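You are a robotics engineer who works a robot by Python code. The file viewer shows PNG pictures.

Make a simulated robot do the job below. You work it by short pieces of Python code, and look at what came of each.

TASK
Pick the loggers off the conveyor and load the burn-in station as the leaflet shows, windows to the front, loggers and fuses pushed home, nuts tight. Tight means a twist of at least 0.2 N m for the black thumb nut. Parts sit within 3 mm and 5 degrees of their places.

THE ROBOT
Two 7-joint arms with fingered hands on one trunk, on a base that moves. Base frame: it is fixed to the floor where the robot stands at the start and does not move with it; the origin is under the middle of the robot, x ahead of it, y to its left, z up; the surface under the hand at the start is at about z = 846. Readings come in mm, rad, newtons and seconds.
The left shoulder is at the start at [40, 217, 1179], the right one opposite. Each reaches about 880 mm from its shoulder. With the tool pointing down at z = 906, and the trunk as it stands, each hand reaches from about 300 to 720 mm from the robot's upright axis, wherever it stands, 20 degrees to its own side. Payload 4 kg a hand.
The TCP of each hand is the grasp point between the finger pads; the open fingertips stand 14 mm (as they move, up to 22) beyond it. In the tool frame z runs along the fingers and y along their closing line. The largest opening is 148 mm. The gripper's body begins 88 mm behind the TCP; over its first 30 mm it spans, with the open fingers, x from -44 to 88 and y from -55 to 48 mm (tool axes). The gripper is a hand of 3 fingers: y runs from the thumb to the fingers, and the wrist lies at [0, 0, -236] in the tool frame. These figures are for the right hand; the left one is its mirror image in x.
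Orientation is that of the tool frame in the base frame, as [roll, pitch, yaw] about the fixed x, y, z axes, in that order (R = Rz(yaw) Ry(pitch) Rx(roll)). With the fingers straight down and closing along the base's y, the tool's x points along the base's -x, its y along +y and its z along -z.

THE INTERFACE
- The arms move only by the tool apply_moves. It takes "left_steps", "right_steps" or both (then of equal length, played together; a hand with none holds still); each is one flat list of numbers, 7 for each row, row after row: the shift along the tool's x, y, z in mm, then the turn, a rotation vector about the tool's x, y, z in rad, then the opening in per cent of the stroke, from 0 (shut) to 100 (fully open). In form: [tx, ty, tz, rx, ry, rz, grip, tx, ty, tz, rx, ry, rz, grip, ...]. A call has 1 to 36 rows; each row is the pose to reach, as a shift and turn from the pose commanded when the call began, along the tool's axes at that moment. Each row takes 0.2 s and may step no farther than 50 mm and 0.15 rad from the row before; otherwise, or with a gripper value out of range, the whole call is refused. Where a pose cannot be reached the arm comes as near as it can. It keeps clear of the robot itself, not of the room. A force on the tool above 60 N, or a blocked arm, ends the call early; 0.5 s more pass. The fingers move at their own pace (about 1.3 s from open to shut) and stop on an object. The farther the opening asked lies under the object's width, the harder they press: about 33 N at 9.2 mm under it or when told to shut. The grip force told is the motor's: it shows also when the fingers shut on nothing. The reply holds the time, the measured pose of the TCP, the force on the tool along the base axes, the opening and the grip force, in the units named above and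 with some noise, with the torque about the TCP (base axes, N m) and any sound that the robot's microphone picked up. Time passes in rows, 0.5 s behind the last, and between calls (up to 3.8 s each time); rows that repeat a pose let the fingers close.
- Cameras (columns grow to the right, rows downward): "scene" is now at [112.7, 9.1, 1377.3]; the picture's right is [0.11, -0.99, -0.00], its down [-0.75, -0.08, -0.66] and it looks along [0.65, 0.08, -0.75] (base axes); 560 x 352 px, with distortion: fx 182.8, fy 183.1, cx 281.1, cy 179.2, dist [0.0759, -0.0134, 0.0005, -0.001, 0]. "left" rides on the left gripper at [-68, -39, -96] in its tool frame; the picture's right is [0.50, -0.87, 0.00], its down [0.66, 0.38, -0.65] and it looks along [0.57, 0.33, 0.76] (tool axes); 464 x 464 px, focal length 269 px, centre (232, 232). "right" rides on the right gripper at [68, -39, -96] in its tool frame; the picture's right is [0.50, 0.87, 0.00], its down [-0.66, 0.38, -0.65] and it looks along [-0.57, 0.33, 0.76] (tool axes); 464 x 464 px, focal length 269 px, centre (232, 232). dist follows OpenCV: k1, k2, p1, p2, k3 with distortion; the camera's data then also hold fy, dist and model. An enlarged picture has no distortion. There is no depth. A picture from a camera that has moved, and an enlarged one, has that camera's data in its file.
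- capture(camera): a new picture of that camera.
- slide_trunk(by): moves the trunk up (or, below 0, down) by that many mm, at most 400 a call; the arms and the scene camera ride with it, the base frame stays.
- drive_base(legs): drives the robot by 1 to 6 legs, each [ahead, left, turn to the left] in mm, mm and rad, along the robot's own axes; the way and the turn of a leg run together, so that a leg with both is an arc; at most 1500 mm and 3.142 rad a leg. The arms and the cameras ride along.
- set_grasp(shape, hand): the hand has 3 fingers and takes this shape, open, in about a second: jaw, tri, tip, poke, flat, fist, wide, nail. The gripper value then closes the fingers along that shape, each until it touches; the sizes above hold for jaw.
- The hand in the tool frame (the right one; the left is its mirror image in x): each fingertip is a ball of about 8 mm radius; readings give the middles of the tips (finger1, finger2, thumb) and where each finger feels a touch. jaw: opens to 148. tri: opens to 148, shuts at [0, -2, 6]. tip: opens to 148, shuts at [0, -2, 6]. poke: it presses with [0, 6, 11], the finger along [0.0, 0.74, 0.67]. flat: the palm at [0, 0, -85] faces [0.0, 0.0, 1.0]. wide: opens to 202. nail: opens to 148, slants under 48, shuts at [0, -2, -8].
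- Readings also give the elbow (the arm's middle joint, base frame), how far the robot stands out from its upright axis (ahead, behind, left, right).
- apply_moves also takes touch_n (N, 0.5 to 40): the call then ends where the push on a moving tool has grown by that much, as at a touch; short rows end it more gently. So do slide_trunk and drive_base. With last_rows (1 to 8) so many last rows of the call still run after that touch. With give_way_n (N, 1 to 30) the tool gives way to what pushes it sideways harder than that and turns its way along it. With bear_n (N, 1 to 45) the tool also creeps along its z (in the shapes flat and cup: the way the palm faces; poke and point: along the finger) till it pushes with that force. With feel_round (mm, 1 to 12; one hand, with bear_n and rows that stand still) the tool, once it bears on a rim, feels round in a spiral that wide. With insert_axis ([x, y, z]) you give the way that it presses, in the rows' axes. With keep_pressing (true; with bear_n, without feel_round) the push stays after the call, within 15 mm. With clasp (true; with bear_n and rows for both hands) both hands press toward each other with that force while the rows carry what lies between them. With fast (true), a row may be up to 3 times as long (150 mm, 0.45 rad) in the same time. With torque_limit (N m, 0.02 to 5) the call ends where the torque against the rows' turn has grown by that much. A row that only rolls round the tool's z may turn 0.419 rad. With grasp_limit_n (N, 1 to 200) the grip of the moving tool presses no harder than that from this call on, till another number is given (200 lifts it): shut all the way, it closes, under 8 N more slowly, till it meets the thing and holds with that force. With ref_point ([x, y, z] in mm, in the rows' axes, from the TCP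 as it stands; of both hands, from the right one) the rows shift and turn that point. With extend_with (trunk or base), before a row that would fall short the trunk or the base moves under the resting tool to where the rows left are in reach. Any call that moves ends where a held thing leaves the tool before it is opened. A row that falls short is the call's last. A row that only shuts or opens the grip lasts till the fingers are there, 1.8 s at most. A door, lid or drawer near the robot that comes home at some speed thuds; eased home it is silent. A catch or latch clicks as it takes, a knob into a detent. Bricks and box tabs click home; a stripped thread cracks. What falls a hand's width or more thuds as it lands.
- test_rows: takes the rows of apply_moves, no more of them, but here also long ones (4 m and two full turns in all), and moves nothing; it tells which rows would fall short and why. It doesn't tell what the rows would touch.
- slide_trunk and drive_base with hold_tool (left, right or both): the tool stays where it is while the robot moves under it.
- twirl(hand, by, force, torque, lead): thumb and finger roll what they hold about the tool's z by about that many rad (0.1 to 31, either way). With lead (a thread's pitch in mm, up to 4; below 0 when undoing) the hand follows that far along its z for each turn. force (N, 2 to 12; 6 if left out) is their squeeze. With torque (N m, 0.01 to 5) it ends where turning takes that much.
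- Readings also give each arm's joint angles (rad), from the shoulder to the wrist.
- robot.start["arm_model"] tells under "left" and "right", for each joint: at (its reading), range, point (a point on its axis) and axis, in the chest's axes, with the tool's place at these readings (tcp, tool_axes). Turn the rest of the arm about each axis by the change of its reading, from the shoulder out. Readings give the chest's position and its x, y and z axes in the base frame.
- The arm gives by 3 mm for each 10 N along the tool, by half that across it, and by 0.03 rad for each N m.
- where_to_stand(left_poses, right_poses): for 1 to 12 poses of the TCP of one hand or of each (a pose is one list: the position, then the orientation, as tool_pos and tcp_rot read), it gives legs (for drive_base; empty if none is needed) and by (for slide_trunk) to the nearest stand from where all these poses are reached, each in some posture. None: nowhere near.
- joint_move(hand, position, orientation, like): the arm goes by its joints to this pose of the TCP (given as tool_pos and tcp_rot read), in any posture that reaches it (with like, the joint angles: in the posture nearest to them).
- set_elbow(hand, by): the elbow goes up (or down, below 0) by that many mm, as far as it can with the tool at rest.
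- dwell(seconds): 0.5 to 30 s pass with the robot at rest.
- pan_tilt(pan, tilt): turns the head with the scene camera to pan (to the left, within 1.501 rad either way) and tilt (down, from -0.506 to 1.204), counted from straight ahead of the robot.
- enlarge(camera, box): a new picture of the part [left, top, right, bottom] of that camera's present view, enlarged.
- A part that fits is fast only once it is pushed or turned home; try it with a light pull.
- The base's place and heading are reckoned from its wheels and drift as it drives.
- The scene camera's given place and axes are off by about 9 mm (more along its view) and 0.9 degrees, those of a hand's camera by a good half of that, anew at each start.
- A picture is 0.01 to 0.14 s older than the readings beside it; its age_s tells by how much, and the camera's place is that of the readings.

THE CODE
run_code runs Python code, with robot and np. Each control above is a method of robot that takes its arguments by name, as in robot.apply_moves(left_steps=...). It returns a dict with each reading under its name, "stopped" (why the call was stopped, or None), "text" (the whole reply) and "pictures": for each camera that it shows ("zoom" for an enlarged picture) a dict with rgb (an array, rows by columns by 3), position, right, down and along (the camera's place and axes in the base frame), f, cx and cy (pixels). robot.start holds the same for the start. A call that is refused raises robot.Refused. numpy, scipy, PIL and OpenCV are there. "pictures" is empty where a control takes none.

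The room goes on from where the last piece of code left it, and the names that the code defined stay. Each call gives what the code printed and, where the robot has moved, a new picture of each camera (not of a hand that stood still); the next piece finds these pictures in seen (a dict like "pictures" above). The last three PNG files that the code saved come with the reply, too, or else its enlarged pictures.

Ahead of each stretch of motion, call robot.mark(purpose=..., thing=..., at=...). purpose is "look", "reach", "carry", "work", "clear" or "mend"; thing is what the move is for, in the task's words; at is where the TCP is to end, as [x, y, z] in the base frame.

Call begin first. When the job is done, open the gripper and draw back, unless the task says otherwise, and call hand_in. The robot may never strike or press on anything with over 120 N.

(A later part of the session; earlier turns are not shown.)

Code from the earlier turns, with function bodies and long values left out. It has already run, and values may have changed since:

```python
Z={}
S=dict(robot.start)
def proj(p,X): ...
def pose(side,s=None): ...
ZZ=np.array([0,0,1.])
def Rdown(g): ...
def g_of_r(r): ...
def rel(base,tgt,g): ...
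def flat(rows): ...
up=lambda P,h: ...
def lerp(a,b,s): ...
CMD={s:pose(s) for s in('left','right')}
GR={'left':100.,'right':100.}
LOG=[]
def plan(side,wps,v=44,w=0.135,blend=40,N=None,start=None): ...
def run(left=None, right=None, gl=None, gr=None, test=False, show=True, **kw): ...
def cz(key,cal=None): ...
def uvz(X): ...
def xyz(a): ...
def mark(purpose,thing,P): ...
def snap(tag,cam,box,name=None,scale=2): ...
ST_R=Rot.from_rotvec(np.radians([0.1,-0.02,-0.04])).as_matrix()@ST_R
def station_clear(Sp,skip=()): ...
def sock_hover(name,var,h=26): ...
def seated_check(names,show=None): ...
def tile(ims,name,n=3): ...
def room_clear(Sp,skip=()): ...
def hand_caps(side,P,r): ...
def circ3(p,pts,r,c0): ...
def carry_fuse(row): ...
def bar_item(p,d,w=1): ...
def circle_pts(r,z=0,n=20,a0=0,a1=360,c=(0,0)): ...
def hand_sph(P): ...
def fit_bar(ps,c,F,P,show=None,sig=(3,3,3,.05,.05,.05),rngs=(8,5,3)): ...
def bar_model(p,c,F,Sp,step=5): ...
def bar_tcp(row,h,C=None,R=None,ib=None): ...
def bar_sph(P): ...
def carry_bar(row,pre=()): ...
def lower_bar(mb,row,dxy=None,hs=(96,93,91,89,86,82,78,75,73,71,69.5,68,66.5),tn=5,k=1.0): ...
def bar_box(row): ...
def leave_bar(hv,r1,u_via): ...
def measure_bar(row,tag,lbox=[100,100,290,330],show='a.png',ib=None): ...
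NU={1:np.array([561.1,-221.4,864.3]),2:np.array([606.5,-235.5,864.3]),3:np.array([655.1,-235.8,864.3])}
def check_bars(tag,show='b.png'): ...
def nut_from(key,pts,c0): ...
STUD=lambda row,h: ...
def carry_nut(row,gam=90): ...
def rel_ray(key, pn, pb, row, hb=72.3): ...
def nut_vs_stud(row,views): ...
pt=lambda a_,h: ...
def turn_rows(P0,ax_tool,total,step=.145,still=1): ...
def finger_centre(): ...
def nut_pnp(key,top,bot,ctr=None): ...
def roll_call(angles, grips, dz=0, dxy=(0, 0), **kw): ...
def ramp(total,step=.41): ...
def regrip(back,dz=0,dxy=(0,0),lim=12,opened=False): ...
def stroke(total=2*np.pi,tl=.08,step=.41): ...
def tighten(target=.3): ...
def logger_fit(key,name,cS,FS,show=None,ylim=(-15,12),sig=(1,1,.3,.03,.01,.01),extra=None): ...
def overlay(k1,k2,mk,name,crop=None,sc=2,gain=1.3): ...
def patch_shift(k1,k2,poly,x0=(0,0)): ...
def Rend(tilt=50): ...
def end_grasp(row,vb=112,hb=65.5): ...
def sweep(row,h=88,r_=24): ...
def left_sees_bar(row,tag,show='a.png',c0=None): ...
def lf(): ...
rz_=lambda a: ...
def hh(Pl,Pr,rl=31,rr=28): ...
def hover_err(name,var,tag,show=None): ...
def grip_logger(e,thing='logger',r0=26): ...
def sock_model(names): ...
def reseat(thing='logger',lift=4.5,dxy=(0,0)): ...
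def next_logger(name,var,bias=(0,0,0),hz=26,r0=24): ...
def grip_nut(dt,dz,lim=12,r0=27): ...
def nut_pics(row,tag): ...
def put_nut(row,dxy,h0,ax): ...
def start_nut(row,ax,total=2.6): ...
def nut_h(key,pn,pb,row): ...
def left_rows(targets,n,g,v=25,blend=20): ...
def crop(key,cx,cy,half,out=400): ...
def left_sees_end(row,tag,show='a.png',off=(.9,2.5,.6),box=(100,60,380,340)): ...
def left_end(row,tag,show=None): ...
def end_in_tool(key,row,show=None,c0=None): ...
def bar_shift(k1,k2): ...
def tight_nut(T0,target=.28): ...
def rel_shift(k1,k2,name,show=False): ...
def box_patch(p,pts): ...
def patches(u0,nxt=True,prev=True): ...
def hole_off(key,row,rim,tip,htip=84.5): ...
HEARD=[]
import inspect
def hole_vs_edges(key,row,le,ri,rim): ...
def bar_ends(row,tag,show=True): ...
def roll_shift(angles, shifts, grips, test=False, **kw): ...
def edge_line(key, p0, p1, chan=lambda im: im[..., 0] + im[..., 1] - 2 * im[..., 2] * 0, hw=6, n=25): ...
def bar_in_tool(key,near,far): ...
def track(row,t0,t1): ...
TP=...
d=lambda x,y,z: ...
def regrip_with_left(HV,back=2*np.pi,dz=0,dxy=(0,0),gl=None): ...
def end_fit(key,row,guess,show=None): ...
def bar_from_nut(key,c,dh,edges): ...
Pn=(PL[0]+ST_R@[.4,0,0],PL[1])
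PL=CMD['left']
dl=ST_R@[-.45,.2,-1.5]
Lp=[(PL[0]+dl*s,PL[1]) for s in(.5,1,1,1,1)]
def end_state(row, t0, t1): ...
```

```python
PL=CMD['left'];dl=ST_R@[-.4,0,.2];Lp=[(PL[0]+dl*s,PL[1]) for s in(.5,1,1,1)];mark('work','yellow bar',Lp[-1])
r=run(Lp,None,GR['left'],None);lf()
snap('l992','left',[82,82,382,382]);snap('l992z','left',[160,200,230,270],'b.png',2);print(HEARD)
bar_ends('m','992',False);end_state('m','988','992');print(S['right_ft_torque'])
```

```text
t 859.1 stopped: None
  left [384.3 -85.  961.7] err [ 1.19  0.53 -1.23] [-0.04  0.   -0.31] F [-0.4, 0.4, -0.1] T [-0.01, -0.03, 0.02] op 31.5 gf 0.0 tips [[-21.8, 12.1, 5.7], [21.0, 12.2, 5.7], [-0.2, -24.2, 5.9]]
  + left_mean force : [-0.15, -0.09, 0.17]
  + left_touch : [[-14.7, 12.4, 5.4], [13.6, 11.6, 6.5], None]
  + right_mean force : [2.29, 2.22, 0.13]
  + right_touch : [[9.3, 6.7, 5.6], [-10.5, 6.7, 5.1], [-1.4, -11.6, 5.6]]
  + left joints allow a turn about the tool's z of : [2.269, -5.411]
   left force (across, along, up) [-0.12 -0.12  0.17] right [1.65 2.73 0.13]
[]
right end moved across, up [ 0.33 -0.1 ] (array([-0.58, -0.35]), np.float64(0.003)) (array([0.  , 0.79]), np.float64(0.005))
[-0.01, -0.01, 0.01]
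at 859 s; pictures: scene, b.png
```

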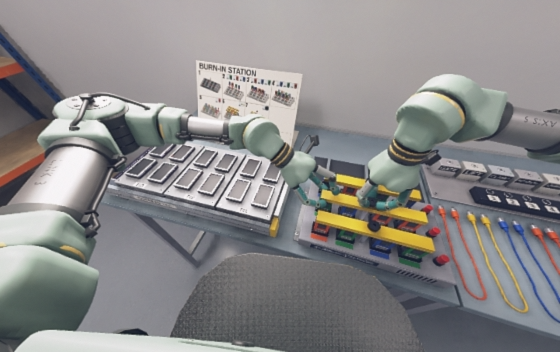

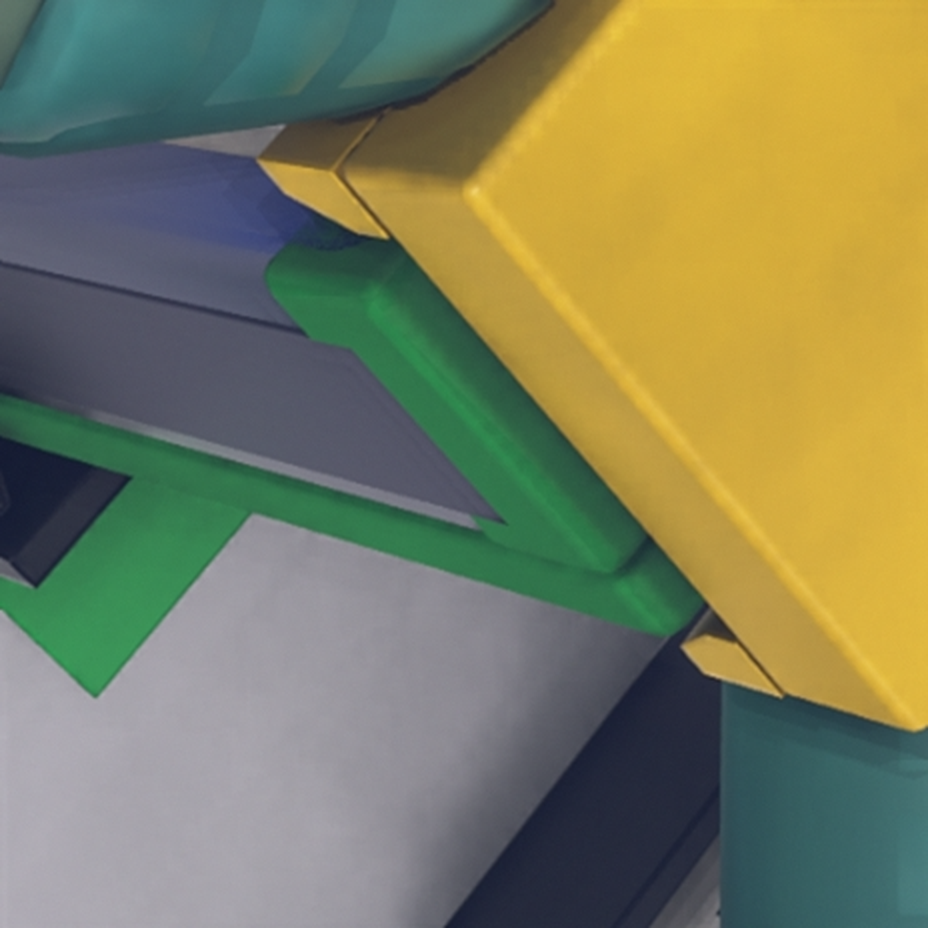

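```python
PL=CMD['left'];dl=ST_R@[-.6,0,0];Lp=[(PL[0]+dl*s,PL[1]) for s in(.5,1,1,1)];mark('work','yellow bar',Lp[-1])
r=run(Lp,None,GR['left'],None);lf()
snap('l993','left',[82,82,382,382]);snap('l993z','left',[160,200,230,270],'b.png',2);print(HEARD)
bar_ends('m','993',False);end_state('m','988','993');print(S['right_ft_torque'])
```

```text
t 861.4 stopped: None
  left [381.5 -84.2 962.2] err [-1.03  1.18 -0.73] [-0.04  0.   -0.31] F [0.4, 1.0, -2.5] T [-0.01, -0.03, 0.06] op 30.8 gf 0.0 tips [[-21.8, 12.1, 5.7], [20.7, 12.6, 5.6], [-0.2, -24.2, 5.9]]
  + left_mean force : [1.0, -0.32, -1.02]
  + left_touch : [[-15.3, 11.8, 5.9], [13.7, 11.9, 5.9], None]
  + right_mean force : [2.04, 2.25, 0.17]
  + right_touch : [[10.3, 7.0, 6.0], [-10.4, 5.5, 5.5], [-0.9, -12.4, 7.0]]
  + left joints allow a turn about the tool's z of : [2.269, -5.411]
  + heard : pop
   left force (across, along, up) [ 1.05 -0.06 -1.02] right [1.4  2.7  0.17]
[(861.4, 'apply_moves', 'pop')]
right end moved across, up [ 2.05 -0.35] (array([-2.35, -6.26]), np.float64(0.025)) (array([0.59, 1.44]), np.float64(0.005))
[-0.03, -0.02, 0.01]
at 862 s; pictures: scene, b.png
```

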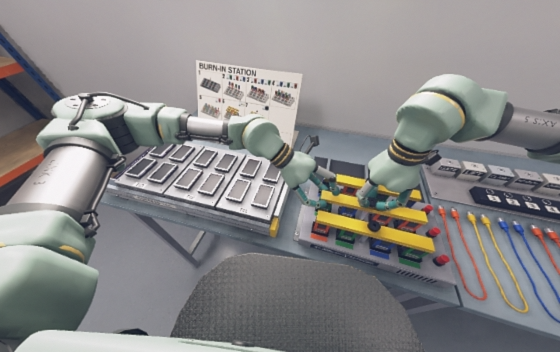

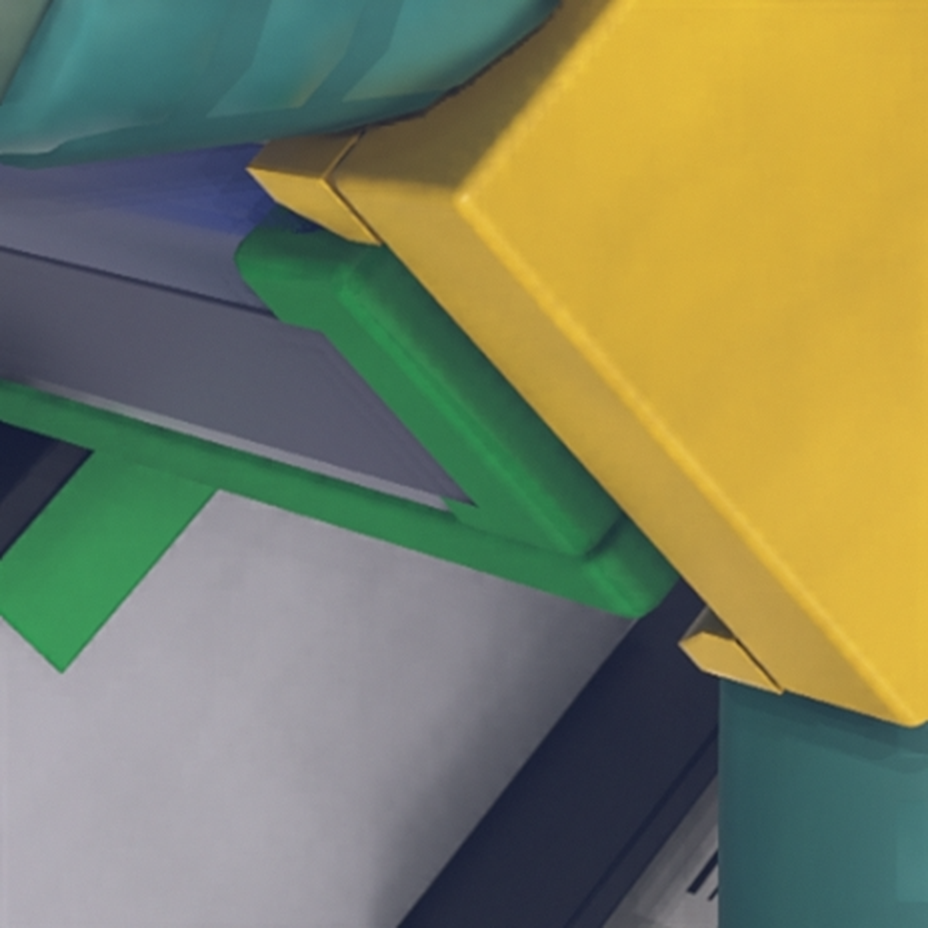

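```python
seated_check(['m0','m1','m2','m3','f0','f3','b0'],show='a.png')
```

```text
m0 (0.13, 35, 100) off [-0.   -0.37 -1.1 ] [ 0.03 -1.72 -0.01]
m1 (0.47, 78, 100) off [-0.01  0.03 -0.15] [-1.34 -1.76 -2.07]
m2 (0.38, 81, 100) off [-0.01  0.14  0.21] [-0.84  0.12 -1.76]
m3 (0.4, 91, 100) off [-0.01 -0.02  0.5 ] [ 0.17  1.18 -1.69]
f0 (0.1, 77, 100) off [-0.    0.4   0.11] [-0.3   0.47 -0.11]
f3 (0.31, 97, 100) off [-0.01  0.39 -0.02] [-1.35 -0.62 -2.73]
b0 (0.17, 34, 100) off [0.   0.13 0.93] [-0.29  4.38 -0.22]
at 862 s; pictures: a.png
```

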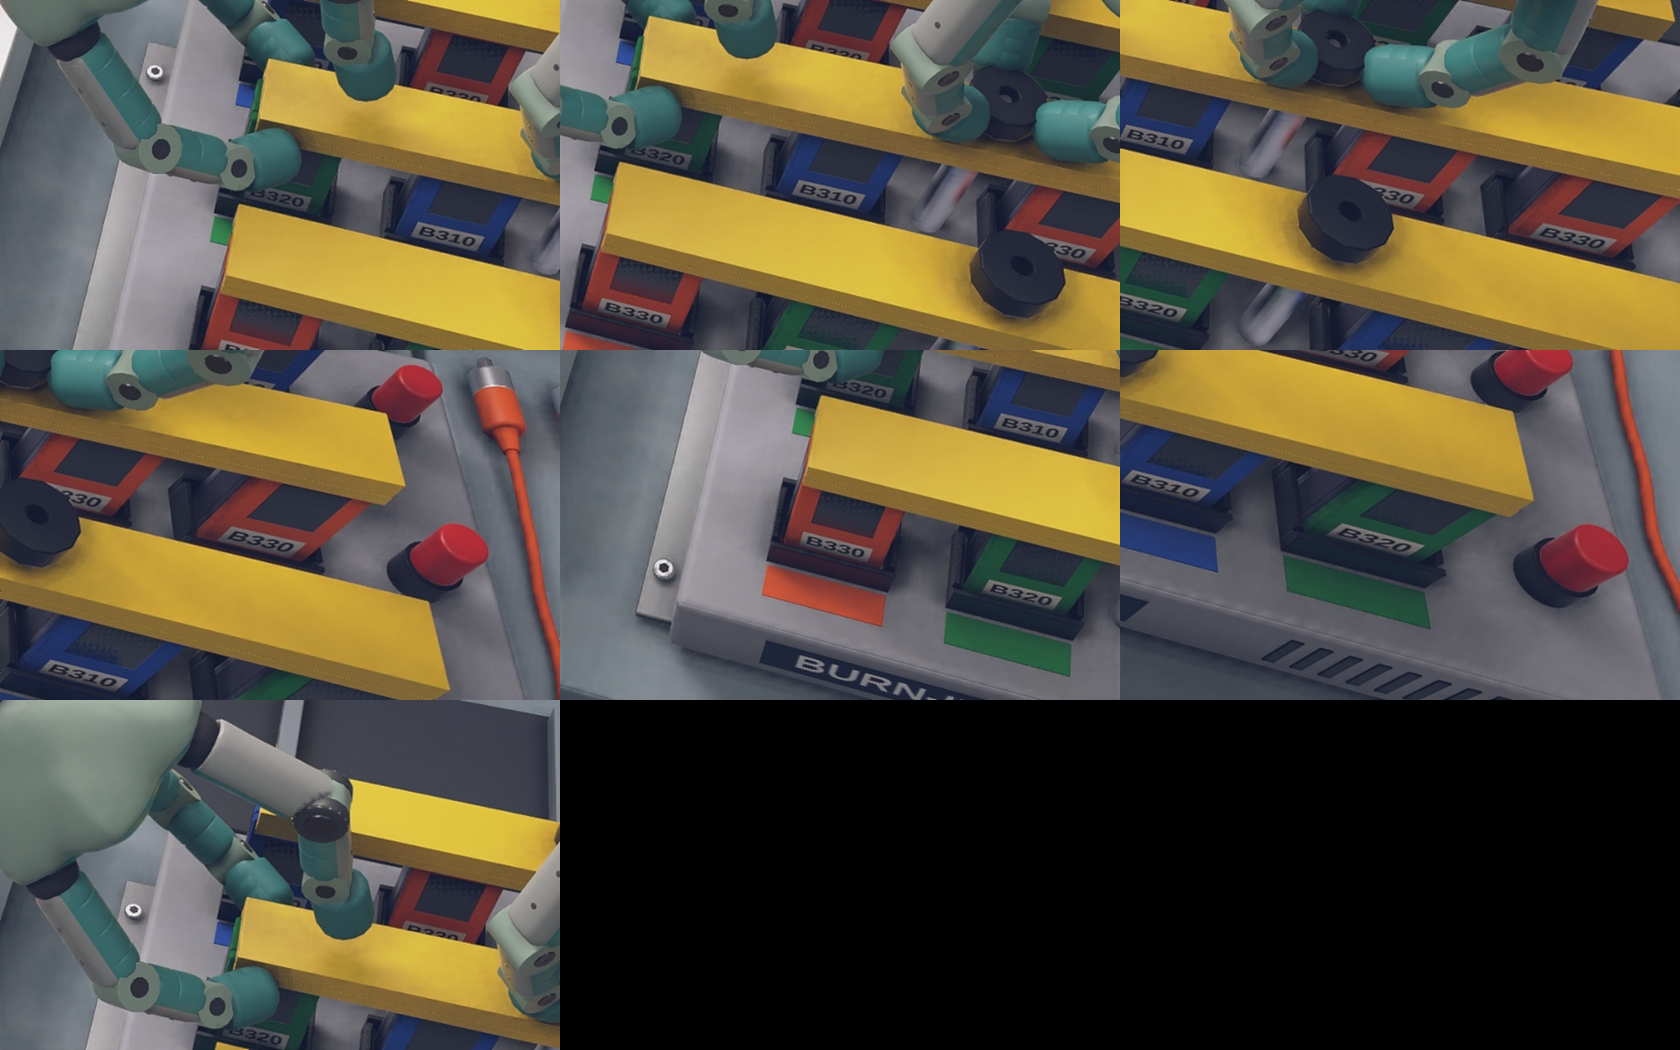

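```python
sc=.5
P_={'m0 side':[(170,420),(280,430),(320,490),(230,460)],'m0 socket':[(135,430),(160,420),(240,490),(245,525),(215,500)],'m1 label':[(380,185),(450,100),(540,90),(480,160)],'m1 socket':[(315,200),(440,75),(465,80),(340,215),(390,280),(370,285)]}
for k,pl in P_.items(): print(k,patch_shift('l992','l993',(np.array(pl)+[8,8])*sc,x0=(-2,-2)))
for k,pl in {'m3 label':[(155,300),(185,285),(285,315),(260,340)],'m3 window':[(200,280),(245,235),(340,255),(300,305)],'m3 socket':[(70,230),(105,205),(130,225),(105,310),(75,310)],'fuse base':[(365,100),(400,70),(400,105)],'m2':[(5,175),(60,180),(5,250)]}.items():
    print(k,patch_shift('s992R','s993R',np.array(pl)))
tile([Z['s992R']['rgb'],Z['s993R']['rgb'],Z['s992L']['rgb'],Z['s993L']['rgb']],'a.png',2)
for i,r_ in enumerate(LOG):
    if r_.get('heard') and r_['time_s']>480 or (r_.get('heard') and 'pop' in r_['heard']):
        for j in(i-2,i-1,i):
            q=LOG[j];print('  ' if j<i else '>>',q['time_s'],q['right_tool_pos'],q['right_ft_force'],q['right_gripper_force'],'L',q['left_tool_pos'][2],q['left_gripper_force'],q.get('heard'))
```

```text
m0 side (array([-2.01, -1.97]), np.float64(0.122))
m0 socket (array([-0.78, -0.15]), np.float64(0.067))
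m1 label (array([-3.78, -3.95]), np.float64(0.048))
m1 socket (array([-3.85, -3.51]), np.float64(0.023))
m3 label (array([0.57, 0.63]), np.float64(0.008))
m3 window (array([0.59, 0.62]), np.float64(0.009))
m3 socket (array([0.44, 0.71]), np.float64(0.007))
fuse base (array([ 1.36, -0.91]), np.float64(0.076))
m2 (array([ 2.34, -1.45]), np.float64(0.002))
   22.9 [434.6, -166.7, 947.4] [1.2, 3.3, 5.7] 25.3 L 998.2 0.0 None
   24.0 [434.5, -168.0, 949.3] [1.7, 4.4, -0.5] 24.9 L 997.9 0.0 None
>> 25.0 [434.0, -167.6, 955.4] [-0.2, 0.8, 0.2] 17.2 L 998.0 0.0 pop
   25.0 [434.0, -167.6, 955.4] [-0.2, 0.8, 0.2] 17.2 L 998.0 0.0 pop
   26.9 [434.4, -165.9, 947.9] [-3.3, 0.2, 2.3] 25.1 L 997.9 0.0 snap
>> 29.0 [434.8, -165.8, 951.8] [0.1, 0.6, -0.3] 16.9 L 998.3 0.1 pop
   362.7 [419.6, -212.0, 980.0] [3.4, 0.3, 3.4] 11.7 L 1101.9 0.0 None
   365.0 [422.9, -212.0, 980.3] [0.6, 0.5, 0.1] 0.0 L 1102.0 0.1 None
>> 429.8 [420.7, -212.4, 973.4] [-5.2, 2.1, -0.5] 29.7 L 983.3 0.0 pop, pop
   510.1 [452.5, -103.1, 948.9] [0.8, 0.8, -0.3] 25.2 L 1063.6 0.1 None
   511.0 [452.4, -103.2, 953.6] [-0.1, 0.0, -0.8] 25.4 L 1063.6 0.0 None
>> 513.2 [452.8, -100.0, 947.4] [-0.1, 3.8, 0.5] 25.5 L 1062.0 0.0 snap
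   518.9 [436.1, -167.0, 949.8] [0.1, -0.2, -0.4] 24.9 L 1062.2 0.2 None
   519.8 [435.0, -166.3, 952.8] [-0.2, -0.1, -0.3] 24.9 L 1062.2 0.1 None
>> 521.8 [436.0, -164.7, 947.2] [-0.4, 1.4, 1.1] 24.5 L 1062.0 0.0 snap
   519.8 [435.0, -166.3, 952.8] [-0.2, -0.1, -0.3] 24.9 L 1062.2 0.1 None
   521.8 [436.0, -164.7, 947.2] [-0.4, 1.4, 1.1] 24.5 L 1062.0 0.0 snap
>> 526.9 [411.3, -257.4, 970.2] [0.2, 0.8, -0.7] 0.2 L 1062.2 0.0 pop
   529.2 [411.8, -257.6, 948.7] [-0.4, 0.1, 0.0] 24.7 L 1062.2 0.0 None
   530.0 [410.4, -258.7, 953.2] [1.0, 0.3, -1.3] 24.5 L 1062.2 0.1 None
>> 532.1 [411.7, -258.0, 946.6] [-0.5, -1.6, 1.6] 24.4 L 1062.8 0.0 snap
   536.5 [393.4, -321.4, 950.0] [-0.3, 0.5, 0.0] 21.3 L 1062.9 0.0 None
   537.5 [394.7, -322.1, 952.2] [-0.3, -0.3, -1.3] 24.0 L 1062.9 0.1 None
>> 539.4 [393.8, -324.0, 948.1] [-3.0, -3.8, 0.8] 25.0 L 1062.2 0.0 snap
   547.4 [450.7, -102.3, 948.8] [-0.3, -0.5, 0.6] 24.9 L 1062.8 0.1 None
   548.3 [451.8, -102.4, 953.5] [0.6, 0.6, -0.5] 25.2 L 1063.0 0.0 None
>> 550.5 [452.8, -101.7, 945.6] [2.1, 1.3, 1.2] 24.7 L 1062.5 0.1 snap
   773.9 [384.4, -84.9, 947.5] [-0.6, -0.5, 0.4] 25.0 L 1062.7 0.0 None
   774.7 [384.4, -83.9, 953.3] [0.4, -0.5, -0.2] 25.1 L 1062.7 0.1 None
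>> 776.8 [386.8, -83.9, 946.2] [1.9, 1.1, 1.9] 25.0 L 1061.1 0.1 snap
   857.6 [356.1, -194.9, 977.4] [1.6, 2.9, -0.1] 11.8 L 963.2 0.1 None
   859.1 [356.1, -194.9, 977.4] [2.1, 1.7, -0.3] 12.6 L 961.7 0.0 None
>> 861.4 [356.1, -194.9, 977.4] [1.6, 2.3, 0.2] 12.2 L 962.2 0.0 pop
at 862 s; pictures: a.png
```

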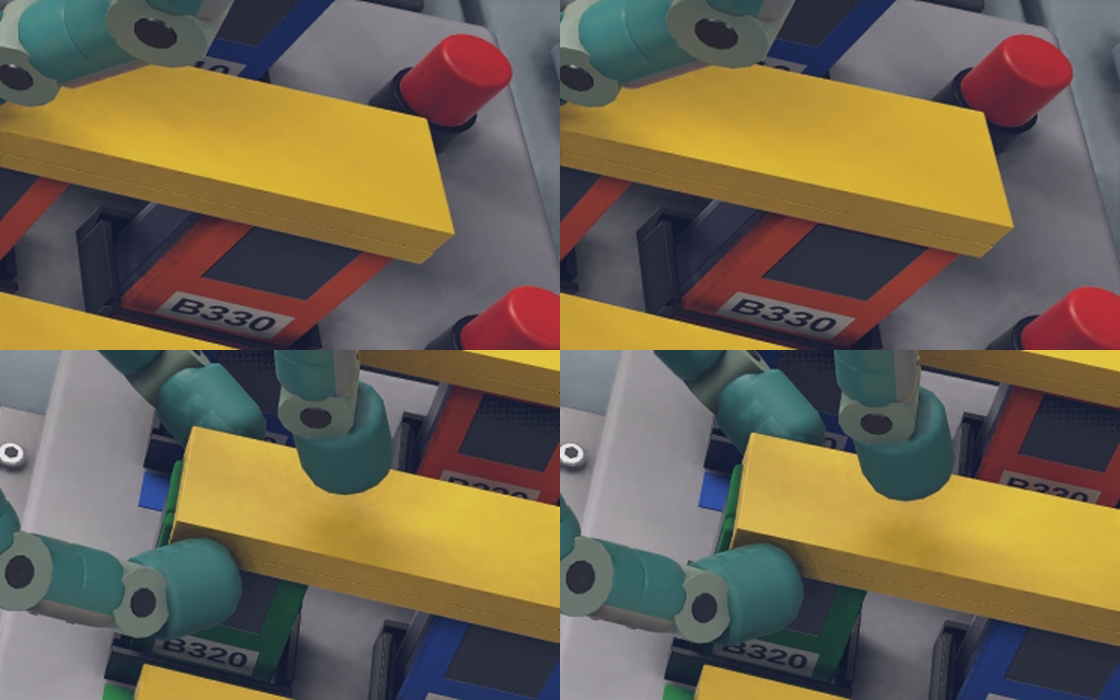

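```python
for k,pl in {'m1 window':[(420,300),(440,270),(555,290),(555,345),(410,345)],'m1 socket':[(368,300),(385,262),(415,270),(400,345),(368,345)],'m0 label':[(165,295),(250,305),(245,325),(160,312)],'m0 socket':[(105,300),(150,315),(140,335),(105,330)]}.items():
    print(k,patch_shift('s992L','s993L',np.array(pl)))
import types
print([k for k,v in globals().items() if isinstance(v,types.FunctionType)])
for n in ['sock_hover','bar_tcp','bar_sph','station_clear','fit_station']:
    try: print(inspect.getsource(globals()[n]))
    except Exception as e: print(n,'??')
for v in 'LR':
    P=sock_hover('m0',v,1.2);print(v,ST_R.T@(P[0]-STUD('m',0)));print(ST_R.T@P[1])
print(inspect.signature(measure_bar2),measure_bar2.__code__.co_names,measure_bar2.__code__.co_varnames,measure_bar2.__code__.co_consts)
```

```text
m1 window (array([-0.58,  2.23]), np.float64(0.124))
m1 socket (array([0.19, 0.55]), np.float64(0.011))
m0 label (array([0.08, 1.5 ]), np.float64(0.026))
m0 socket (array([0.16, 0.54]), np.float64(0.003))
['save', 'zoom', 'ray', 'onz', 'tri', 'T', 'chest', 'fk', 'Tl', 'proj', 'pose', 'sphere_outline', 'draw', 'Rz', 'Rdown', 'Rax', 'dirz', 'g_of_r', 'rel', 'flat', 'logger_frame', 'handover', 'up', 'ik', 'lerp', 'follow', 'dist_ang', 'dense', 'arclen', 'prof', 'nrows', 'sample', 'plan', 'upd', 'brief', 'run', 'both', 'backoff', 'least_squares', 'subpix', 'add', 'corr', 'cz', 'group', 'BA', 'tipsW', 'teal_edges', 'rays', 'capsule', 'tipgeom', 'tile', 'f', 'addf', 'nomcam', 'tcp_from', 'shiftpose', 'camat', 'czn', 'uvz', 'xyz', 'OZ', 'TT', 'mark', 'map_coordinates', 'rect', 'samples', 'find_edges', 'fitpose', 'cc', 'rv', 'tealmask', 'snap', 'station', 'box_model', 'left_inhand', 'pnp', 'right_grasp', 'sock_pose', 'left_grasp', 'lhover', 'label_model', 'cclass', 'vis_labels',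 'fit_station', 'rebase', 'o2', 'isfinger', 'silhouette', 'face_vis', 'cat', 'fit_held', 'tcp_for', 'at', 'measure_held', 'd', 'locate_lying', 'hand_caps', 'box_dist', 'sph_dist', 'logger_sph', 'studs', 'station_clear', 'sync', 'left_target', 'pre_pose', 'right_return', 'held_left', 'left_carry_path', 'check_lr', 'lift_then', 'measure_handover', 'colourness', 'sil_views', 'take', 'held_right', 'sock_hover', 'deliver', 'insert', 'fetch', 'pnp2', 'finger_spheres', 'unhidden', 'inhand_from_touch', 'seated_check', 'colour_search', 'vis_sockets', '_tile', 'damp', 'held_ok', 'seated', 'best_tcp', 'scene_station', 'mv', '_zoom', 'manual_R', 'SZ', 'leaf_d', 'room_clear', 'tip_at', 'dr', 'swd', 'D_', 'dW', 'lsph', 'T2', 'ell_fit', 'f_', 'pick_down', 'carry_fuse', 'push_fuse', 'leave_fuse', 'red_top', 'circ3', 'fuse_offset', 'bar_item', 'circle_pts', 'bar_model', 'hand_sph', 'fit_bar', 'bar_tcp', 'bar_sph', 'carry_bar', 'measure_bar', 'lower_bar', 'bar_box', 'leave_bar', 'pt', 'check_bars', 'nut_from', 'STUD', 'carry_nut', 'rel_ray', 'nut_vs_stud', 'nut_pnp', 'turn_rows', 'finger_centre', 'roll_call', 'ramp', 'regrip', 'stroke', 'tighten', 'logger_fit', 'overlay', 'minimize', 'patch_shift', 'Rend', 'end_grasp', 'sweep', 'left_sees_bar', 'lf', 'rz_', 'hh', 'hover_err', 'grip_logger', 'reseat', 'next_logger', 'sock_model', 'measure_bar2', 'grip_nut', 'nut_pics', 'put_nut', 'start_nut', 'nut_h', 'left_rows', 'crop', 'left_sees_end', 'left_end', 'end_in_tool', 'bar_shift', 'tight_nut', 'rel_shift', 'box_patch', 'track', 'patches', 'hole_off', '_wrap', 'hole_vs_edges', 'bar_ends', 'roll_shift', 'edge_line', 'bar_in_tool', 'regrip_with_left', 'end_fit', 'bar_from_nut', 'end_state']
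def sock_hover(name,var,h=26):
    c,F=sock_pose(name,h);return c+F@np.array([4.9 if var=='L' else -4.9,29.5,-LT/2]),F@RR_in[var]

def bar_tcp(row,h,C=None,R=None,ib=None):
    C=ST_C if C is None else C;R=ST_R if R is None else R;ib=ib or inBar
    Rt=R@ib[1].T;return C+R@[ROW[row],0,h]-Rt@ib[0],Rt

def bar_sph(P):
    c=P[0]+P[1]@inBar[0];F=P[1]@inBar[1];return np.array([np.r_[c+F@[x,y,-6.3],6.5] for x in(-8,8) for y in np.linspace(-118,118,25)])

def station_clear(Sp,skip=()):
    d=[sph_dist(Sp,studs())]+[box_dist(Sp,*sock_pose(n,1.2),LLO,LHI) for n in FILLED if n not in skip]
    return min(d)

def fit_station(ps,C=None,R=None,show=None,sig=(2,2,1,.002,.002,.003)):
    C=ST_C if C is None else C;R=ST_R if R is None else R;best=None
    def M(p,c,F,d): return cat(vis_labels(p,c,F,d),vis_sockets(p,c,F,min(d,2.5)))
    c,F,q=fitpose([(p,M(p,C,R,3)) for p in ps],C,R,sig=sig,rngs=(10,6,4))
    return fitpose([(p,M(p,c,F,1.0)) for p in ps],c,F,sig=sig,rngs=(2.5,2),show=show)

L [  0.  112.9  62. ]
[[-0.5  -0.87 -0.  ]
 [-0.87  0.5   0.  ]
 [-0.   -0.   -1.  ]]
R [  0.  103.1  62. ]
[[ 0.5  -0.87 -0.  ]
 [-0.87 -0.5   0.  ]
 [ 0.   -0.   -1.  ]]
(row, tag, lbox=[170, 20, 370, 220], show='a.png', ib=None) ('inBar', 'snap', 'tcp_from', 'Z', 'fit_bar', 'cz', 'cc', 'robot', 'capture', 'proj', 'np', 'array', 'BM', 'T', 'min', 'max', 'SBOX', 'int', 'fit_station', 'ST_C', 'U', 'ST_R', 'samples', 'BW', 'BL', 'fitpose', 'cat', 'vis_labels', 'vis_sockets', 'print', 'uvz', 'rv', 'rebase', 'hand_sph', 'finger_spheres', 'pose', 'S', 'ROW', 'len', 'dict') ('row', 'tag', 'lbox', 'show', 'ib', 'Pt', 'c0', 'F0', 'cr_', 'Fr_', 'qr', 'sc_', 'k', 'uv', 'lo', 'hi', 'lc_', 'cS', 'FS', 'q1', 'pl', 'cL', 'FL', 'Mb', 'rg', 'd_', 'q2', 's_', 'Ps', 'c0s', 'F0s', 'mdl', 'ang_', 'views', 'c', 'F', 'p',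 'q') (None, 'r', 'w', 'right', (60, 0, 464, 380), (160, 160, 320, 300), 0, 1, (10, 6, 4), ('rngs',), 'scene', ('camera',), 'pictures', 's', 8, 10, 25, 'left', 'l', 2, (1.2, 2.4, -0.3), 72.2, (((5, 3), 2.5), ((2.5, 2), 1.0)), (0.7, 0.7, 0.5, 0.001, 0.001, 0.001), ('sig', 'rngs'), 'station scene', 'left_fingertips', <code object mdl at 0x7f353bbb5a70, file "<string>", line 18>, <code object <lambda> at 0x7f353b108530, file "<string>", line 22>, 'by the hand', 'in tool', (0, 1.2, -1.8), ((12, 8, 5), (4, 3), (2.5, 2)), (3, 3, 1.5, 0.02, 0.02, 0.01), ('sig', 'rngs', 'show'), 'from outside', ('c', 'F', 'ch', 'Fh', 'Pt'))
at 862 s; pictures: none, as the robot has not moved
```

```python
print('m1 window',patch_shift('s992L','s993L',np.array([(425,300),(445,290),(550,305),(550,345),(412,345)])))
RLa=ST_R@np.array([[-.5,.866,0],[.866,.5,0],[0,0,-1]]);RLb=ST_R@np.array([[-.5,-.866,0],[-.866,.5,0],[0,0,-1]])
def orth(R): u,_,vt=np.linalg.svd(R);return u@vt
RLa,RLb=orth(RLa),orth(RLb);print(np.linalg.det(RLa),np.linalg.det(RLb))
G0=sock_hover('m0','L',1.2)[0]
PL=CMD['left'];HVl=(PL[0]+ST_R@[1.5,24,24],PL[1])
for Rl in(RLa,RLb):
    W0=(G0+ST_R@[0,95,85],Rl);Lp=[PL,PL]+plan('left',[HVl,W0],v=30,blend=15)
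    print(len(Lp),[room_clear(hand_caps('left',P,31))[1] for P in Lp],min(hh(P,(CMD['right'][0],Rdown(g))) for P in Lp[4:] for g in range(-68,293,30)),min(hh(W0,(CMD['right'][0],Rdown(g))) for g in range(-68,293,30)))
    run(Lp+[(G0+21*ZZ,Rl),(G0-8*ZZ,Rl)],None,31,None,test=True)
    print(room_clear(hand_caps('left',(G0,Rl),24),('barm','loggers')),station_clear(hand_caps('left',(G0,Rl),24),('m0',)))
```

```text
m1 window (array([0.18, 0.54]), np.float64(0.009))
1.0000000000000004 1.0000000000000004
15 [3, 3, 3, 14, 26, 34, 41, 49, 55, 60, 66, 73, 78, 81, 83] 16.0 16.0
every row is in reach
('loggers', 2) 23.666952334311745
15 [3, 3, 3, 13, 25, 33, 41, 48, 55, 60, 66, 73, 78, 81, 83] 26.0 59.0
every row is in reach
('loggers', 2) 23.666952334311794
at 862 s; pictures: scene
```

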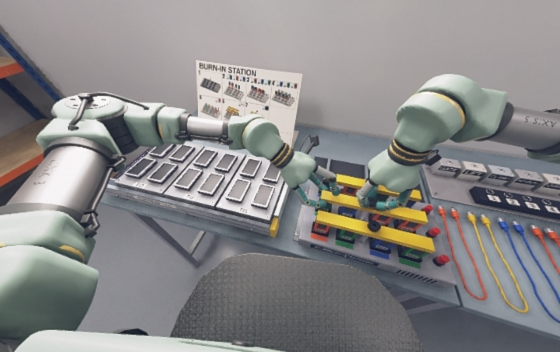

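```python
W0=(G0+ST_R@[0,110,85],RLa);PL=CMD['left'];Lp=[PL,PL]+plan('left',[HVl,W0],v=30,blend=15)
A=[0.,0.]+ramp(-3.7,.33);n=max(len(A),len(Lp));A+=[A[-1]]*(n-len(A));Lp+=[Lp[-1]]*(n-len(Lp));print(n,len(A))
robot.mark(purpose='mend',thing='black thumb nut',at=[float(x) for x in CMD['right'][0]])
r=roll_call(A,[0]*n,left_steps=flat([rel(PL,p,g_of_r(31)) for p in Lp]),grasp_limit_n=12)
if not r['stopped']: CMD['left']=Lp[-1];GR['left']=g_of_r(31)
else: print(r['text'][:600])
print(HEARD);snap('r994','right',[182,162,272,252],'b.png',2)
```

```text
15 15
t 866.3 None | pos [ 1.2  -1.72 90.3 ] gam -68.1 F [-0.8, 0.9, 0.1] T [0.02, 0.04, -0.02] gf 8.9 tips [[16.7, 9.5, 6.0], [-14.1, 8.1, 5.0], [-0.1, -16.6, 6.0]] room [6.283, -0.175] 
[(861.4, 'apply_moves', 'pop')]
at 866 s; pictures: scene, right, left, b.png
```

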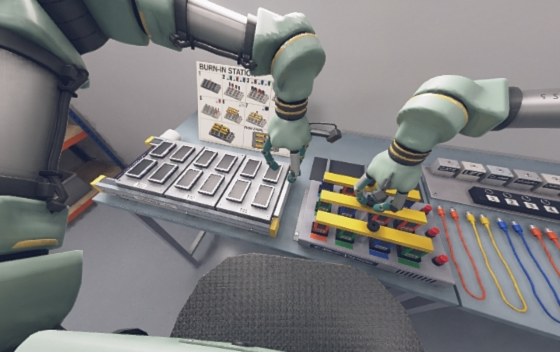

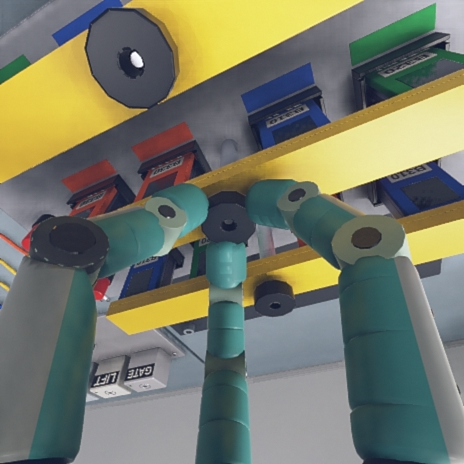

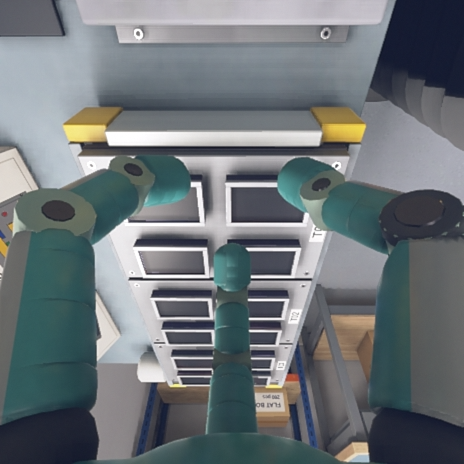

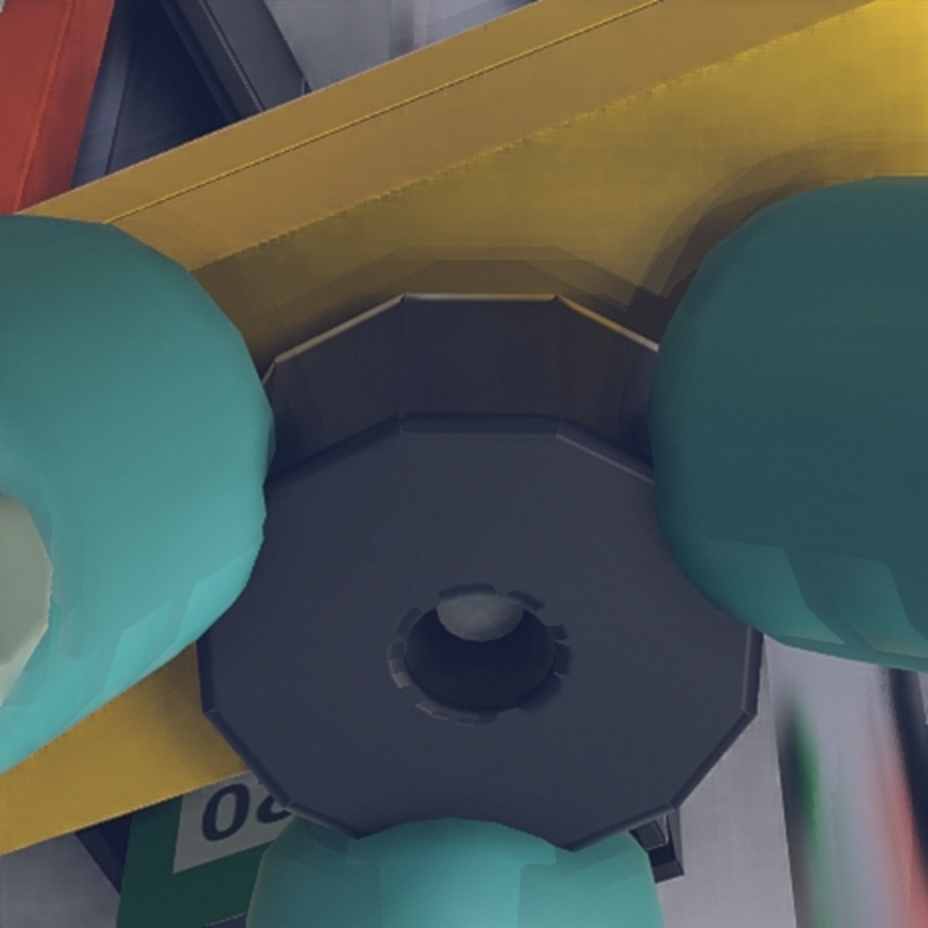

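```python
for dz,tot in((0,2*np.pi),(0,2*np.pi),(-.8,2*np.pi)):
    r=regrip(-2*np.pi,dz=dz)
    if r['stopped']: break
    r=stroke(-tot,tl=.12)
    if r['stopped']: break
print(HEARD,finger_centre());snap('r995','right',[182,162,272,252],'b.png',2)
```

```text
t 872.5 None | pos [ 0.89 -2.11 89.7 ] gam -67.9 F [-1.8, -1.3, -0.5] T [-0.03, 0.04, 0.0] gf 12.0 tips [[18.0, 8.7, 5.1], [-15.3, 7.9, 4.7], [-0.1, -16.6, 6.0]] room [0.175, -6.283] 
t 876.4 None | pos [ 0.9  -2.53 89.1 ] gam -68.1 F [-2.9, -1.3, 1.1] T [0.0, 0.01, -0.03] gf 11.8 tips [[17.2, 10.1, 5.3], [-13.1, 10.4, 5.0], [0.7, -15.7, 5.0]] room [6.283, -0.175] 
t 882.9 None | pos [ 0.64 -1.15 89.39] gam -67.8 F [-0.7, -0.5, 0.1] T [0.02, 0.03, 0.01] gf 8.4 tips [[15.4, 8.7, 6.6], [-15.3, 8.4, 5.2], [0.2, -17.1, 6.1]] room [0.175, -6.283] 
t 886.9 None | pos [ 1.18  0.34 91.09] gam -67.9 F [-2.4, -3.6, -0.4] T [0.02, 0.0, -0.04] gf 12.0 tips [[16.1, 7.5, 6.9], [-14.0, 9.5, 4.8], [0.2, -17.1, 6.1]] room [6.283, -0.175] 
t 892.8 None | pos [ 1.25  0.88 91.29] gam -67.8 F [-1.3, -0.3, -0.6] T [0.03, 0.03, 0.0] gf 9.2 tips [[16.2, 9.6, 6.6], [-15.4, 9.1, 6.0], [-0.3, -17.4, 6.0]] room [0.175, -6.283] 
t 896.8 None | pos [ 0.58 -0.54 91.49] gam -67.9 F [-0.1, -1.5, 0.9] T [-0.02, 0.03, -0.02] gf 12.2 tips [[16.2, 9.6, 6.6], [-13.6, 9.4, 4.7], [-0.1, -16.9, 6.6]] room [6.283, -0.175] 
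[(861.4, 'apply_moves', 'pop')] [1.33 0.52]
at 897 s; pictures: scene, b.png
```

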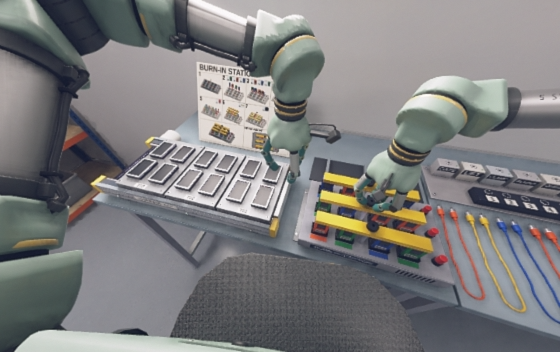

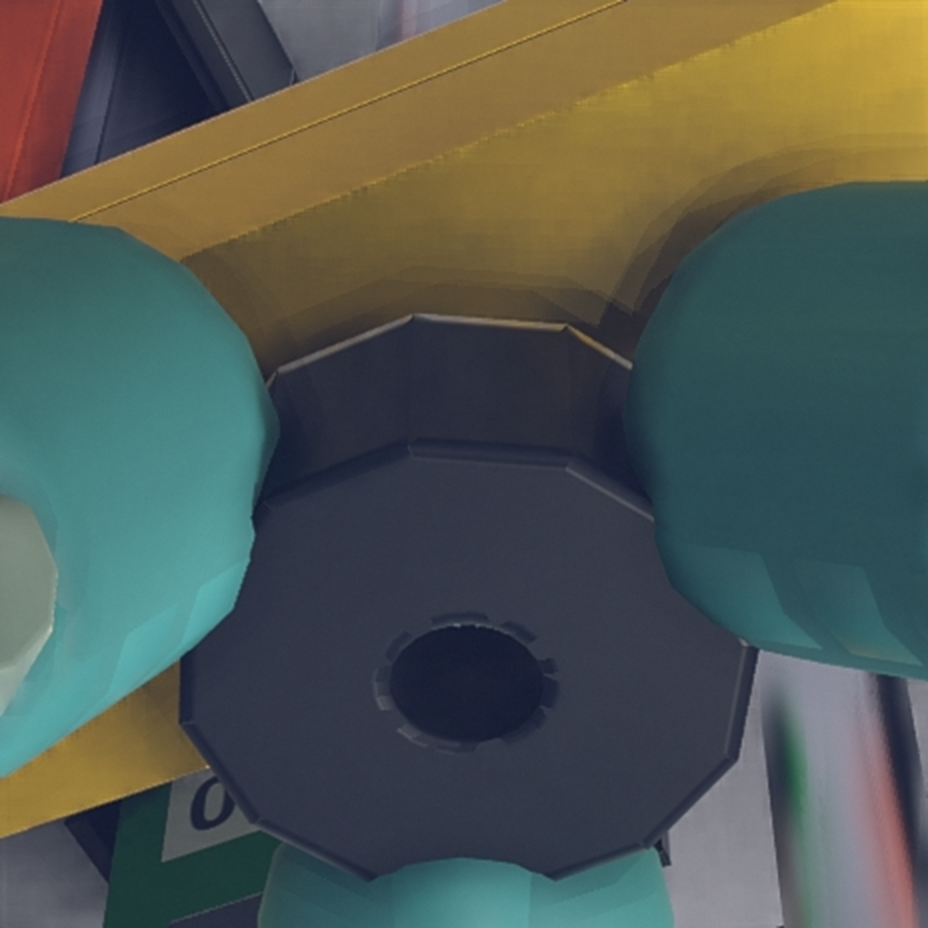

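```python
r=regrip(-2*np.pi,dz=-.5)
if not r['stopped']: r=stroke(-3.4,tl=.12)
P0=CMD['right'];z0=pose('right')[0][2];mark('mend','black thumb nut',up(P0,13))
r=run(None,[up(P0,h) for h in(1.5,3.5,6.5,10,13)],None,0,touch_n=5);print(pose('right')[0][2]-z0,HEARD)
snap('r996','right',[182,162,272,252],'b.png',2)
```

```text
t 902.6 None | pos [ 2.24  1.03 92.09] gam -67.8 F [-0.8, -1.1, 1.3] T [0.02, -0.01, 0.0] gf 8.5 tips [[15.0, 8.5, 5.6], [-15.9, 9.3, 5.6], [-0.6, -18.0, 6.2]] room [0.175, -6.283] 
t 905.1 None | pos [ 2.14  1.42 91.99] gam 127.0 F [-0.8, 2.1, -0.3] T [0.04, -0.02, 0.01] gf 12.9 tips [[15.7, 8.6, 5.0], [-15.2, 8.4, 4.5], [-0.2, -17.6, 4.4]] room [3.491, -3.142] 
t 906.6 stopped: None
  right [ 354.9 -195.4  991.2] err [-1.3   0.33 -1.31] [ 0.09 -0.12  0.05] F [0.7, 0.3, 0.8] T [-0.01, 0.0, -0.02] op 22.3 gf 11.7 tips [[15.7, 8.6, 5.0], [-15.2, 8.4, 4.5], [-0.2, -17.6, 4.4]]
  + right_touch : [[10.9, 5.7, 5.6], [-9.8, 7.4, 5.5], [1.9, -12.7, 4.5]]
  + right joints allow a turn about the tool's z of : [3.491, -3.142]
12.400000000000091 [(861.4, 'apply_moves', 'pop')]
at 907 s; pictures: scene, right, b.png
```

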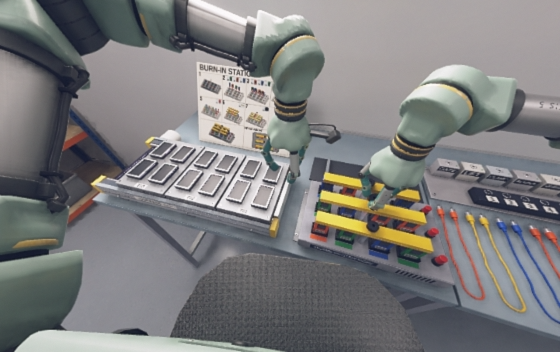

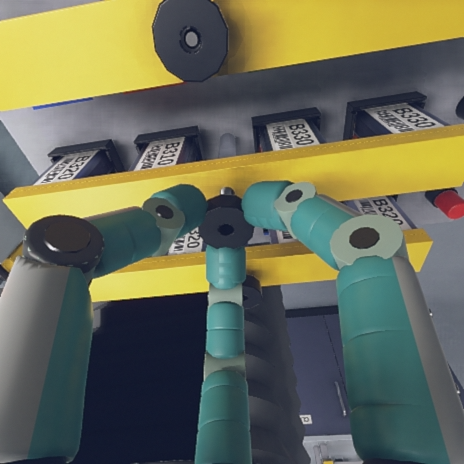

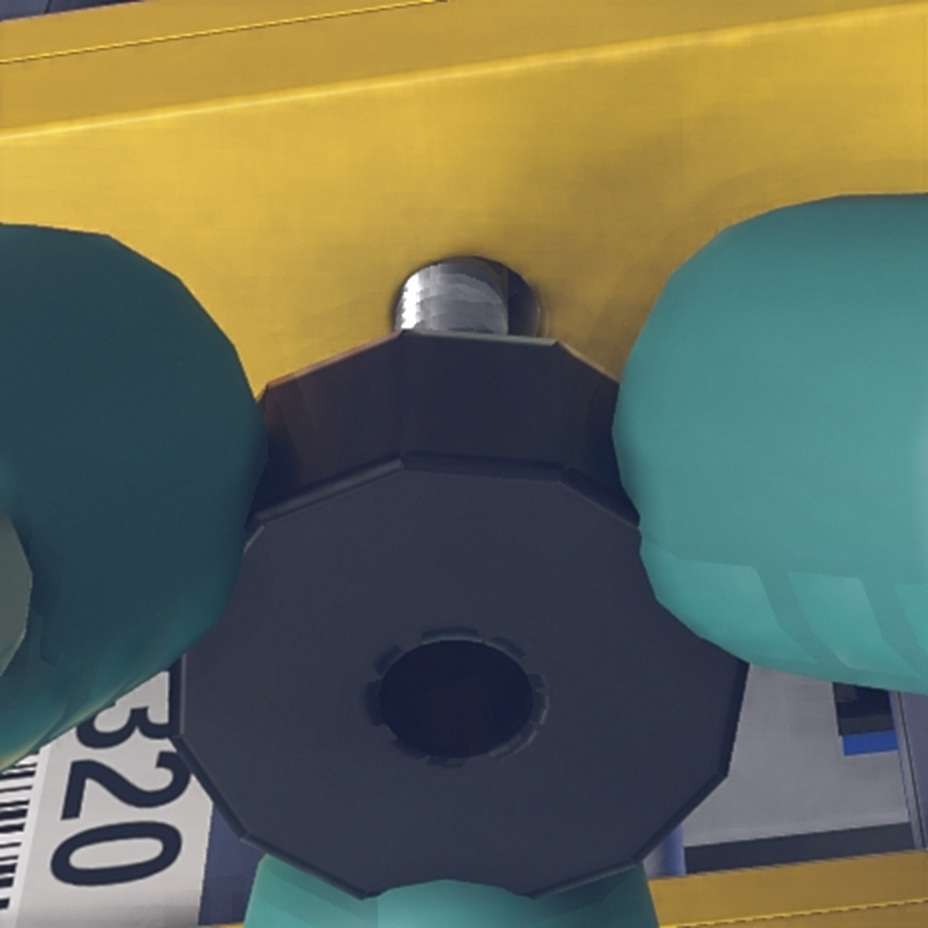

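```python
P0=CMD['right'];u0=uvz(P0[0]);Rg=Rdown(60);NP=(xyz(NU[1])+[0,0,.6],Rg);hv=up(NP,10)
for g in(30,45,60,75,90): print(g,room_clear(hand_caps('right',(NP[0],Rdown(g)),27),('table',)))
Rp=plan('right',[(xyz([u0[0]+45,u0[1]-55,u0[2]+8]),lerp(P0,hv,.35)[1]),(xyz([NU[1][0]-6,NU[1][1]+3,u0[2]+4]),lerp(P0,hv,.8)[1]),(xyz([NU[1][0],NU[1][1],NU[1][2]+45]),Rg),hv],blend=[30,40,15],v=38)
cl=[room_clear(np.r_[hand_caps('right',P,18),[np.r_[P[0]-[0,0,7],8.5]]],('table',)) for P in Rp];print(len(Rp),cl)
rt=run(None,Rp+[up(NP,-3)],None,0,test=True)
```

```text
30 ('deck', 8)
45 ('deck', 12)
60 ('deck', 19)
75 ('deck', 28)
90 ('deck', 19)
12 [('loggers', 12), ('loggers', 18), ('nutb', 17), ('barb', 25), ('barb', 24), ('barb', 26), ('barb', 44), ('barb', 58), ('barb', 55), ('deck', 41), ('deck', 31), ('deck', 27)]
every row is in reach
at 907 s; pictures: scene
```

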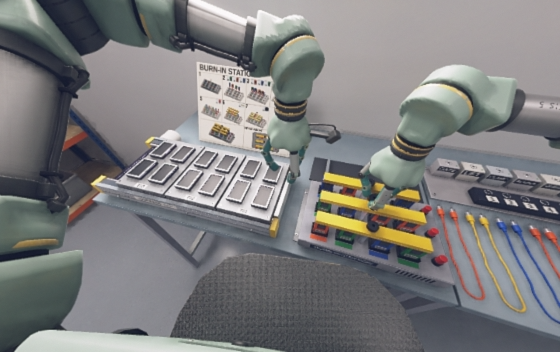

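```python
Rg=Rdown(75.3);NP=(xyz(NU[1])+[0,0,.6],Rg);hv=up(NP,7)
Rp=plan('right',[(xyz([u0[0]+45,u0[1]-55,u0[2]+8]),lerp(P0,hv,.35)[1]),(xyz([NU[1][0]-6,NU[1][1]+3,u0[2]+4]),lerp(P0,hv,.8)[1]),(xyz([NU[1][0],NU[1][1],NU[1][2]+45]),Rg),hv],blend=[30,40,15],v=38)
cl=[room_clear(np.r_[hand_caps('right',P,18),[np.r_[P[0]-[0,0,7],8.5]]],('table',)) for P in Rp];assert min(c_[1] for c_ in cl)>8
mark('mend','black thumb nut',NP);r=run(None,Rp,None,0)
z0=pose('right')[0][2];P1=CMD['right']
r=run(None,[up(P1,-h) for h in(3,5,6.5,8,9.5,11)],None,0,touch_n=3);dz=pose('right')[0][2]-z0;print(dz,HEARD)
if r['stopped']: CMD['right']=(P1[0]+dz*ZZ,P1[1])
```

```text
t 909.2 stopped: None
  right [ 485.5 -360.7  870.6] err [ 0.82 -1.62 -1.3 ] [-0.01 -0.27  0.14] F [0.6, 0.0, -0.1] T [-0.03, -0.02, 0.0] op 22.4 gf 12.7 tips [[15.0, 9.2, 4.7], [-15.6, 9.2, 4.2], [0.5, -17.1, 5.1]]
  + right_touch : [[11.5, 5.8, 5.0], [-10.0, 7.4, 5.4], [1.6, -11.6, 5.5]]
  + right joints allow a turn about the tool's z of : [3.142, -3.316]
t 910.6 stopped: None
  right [ 483.9 -358.2  860.8] err [-0.78  0.88 -0.1 ] [-0.01 -0.27  0.25] F [0.5, -1.4, 2.4] T [0.0, 0.03, -0.01] op 22.5 gf 11.5 tips [[15.0, 9.4, 4.3], [-15.6, 9.2, 4.2], [0.5, -17.1, 5.1]]
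  + right_touch : [[11.0, 6.0, 5.6], [-10.6, 6.5, 5.1], [1.0, -11.9, 5.5]]
  + right joints allow a turn about the tool's z of : [3.142, -3.316]
-9.800000000000068 [(861.4, 'apply_moves', 'pop')]
at 911 s; pictures: scene, right
```

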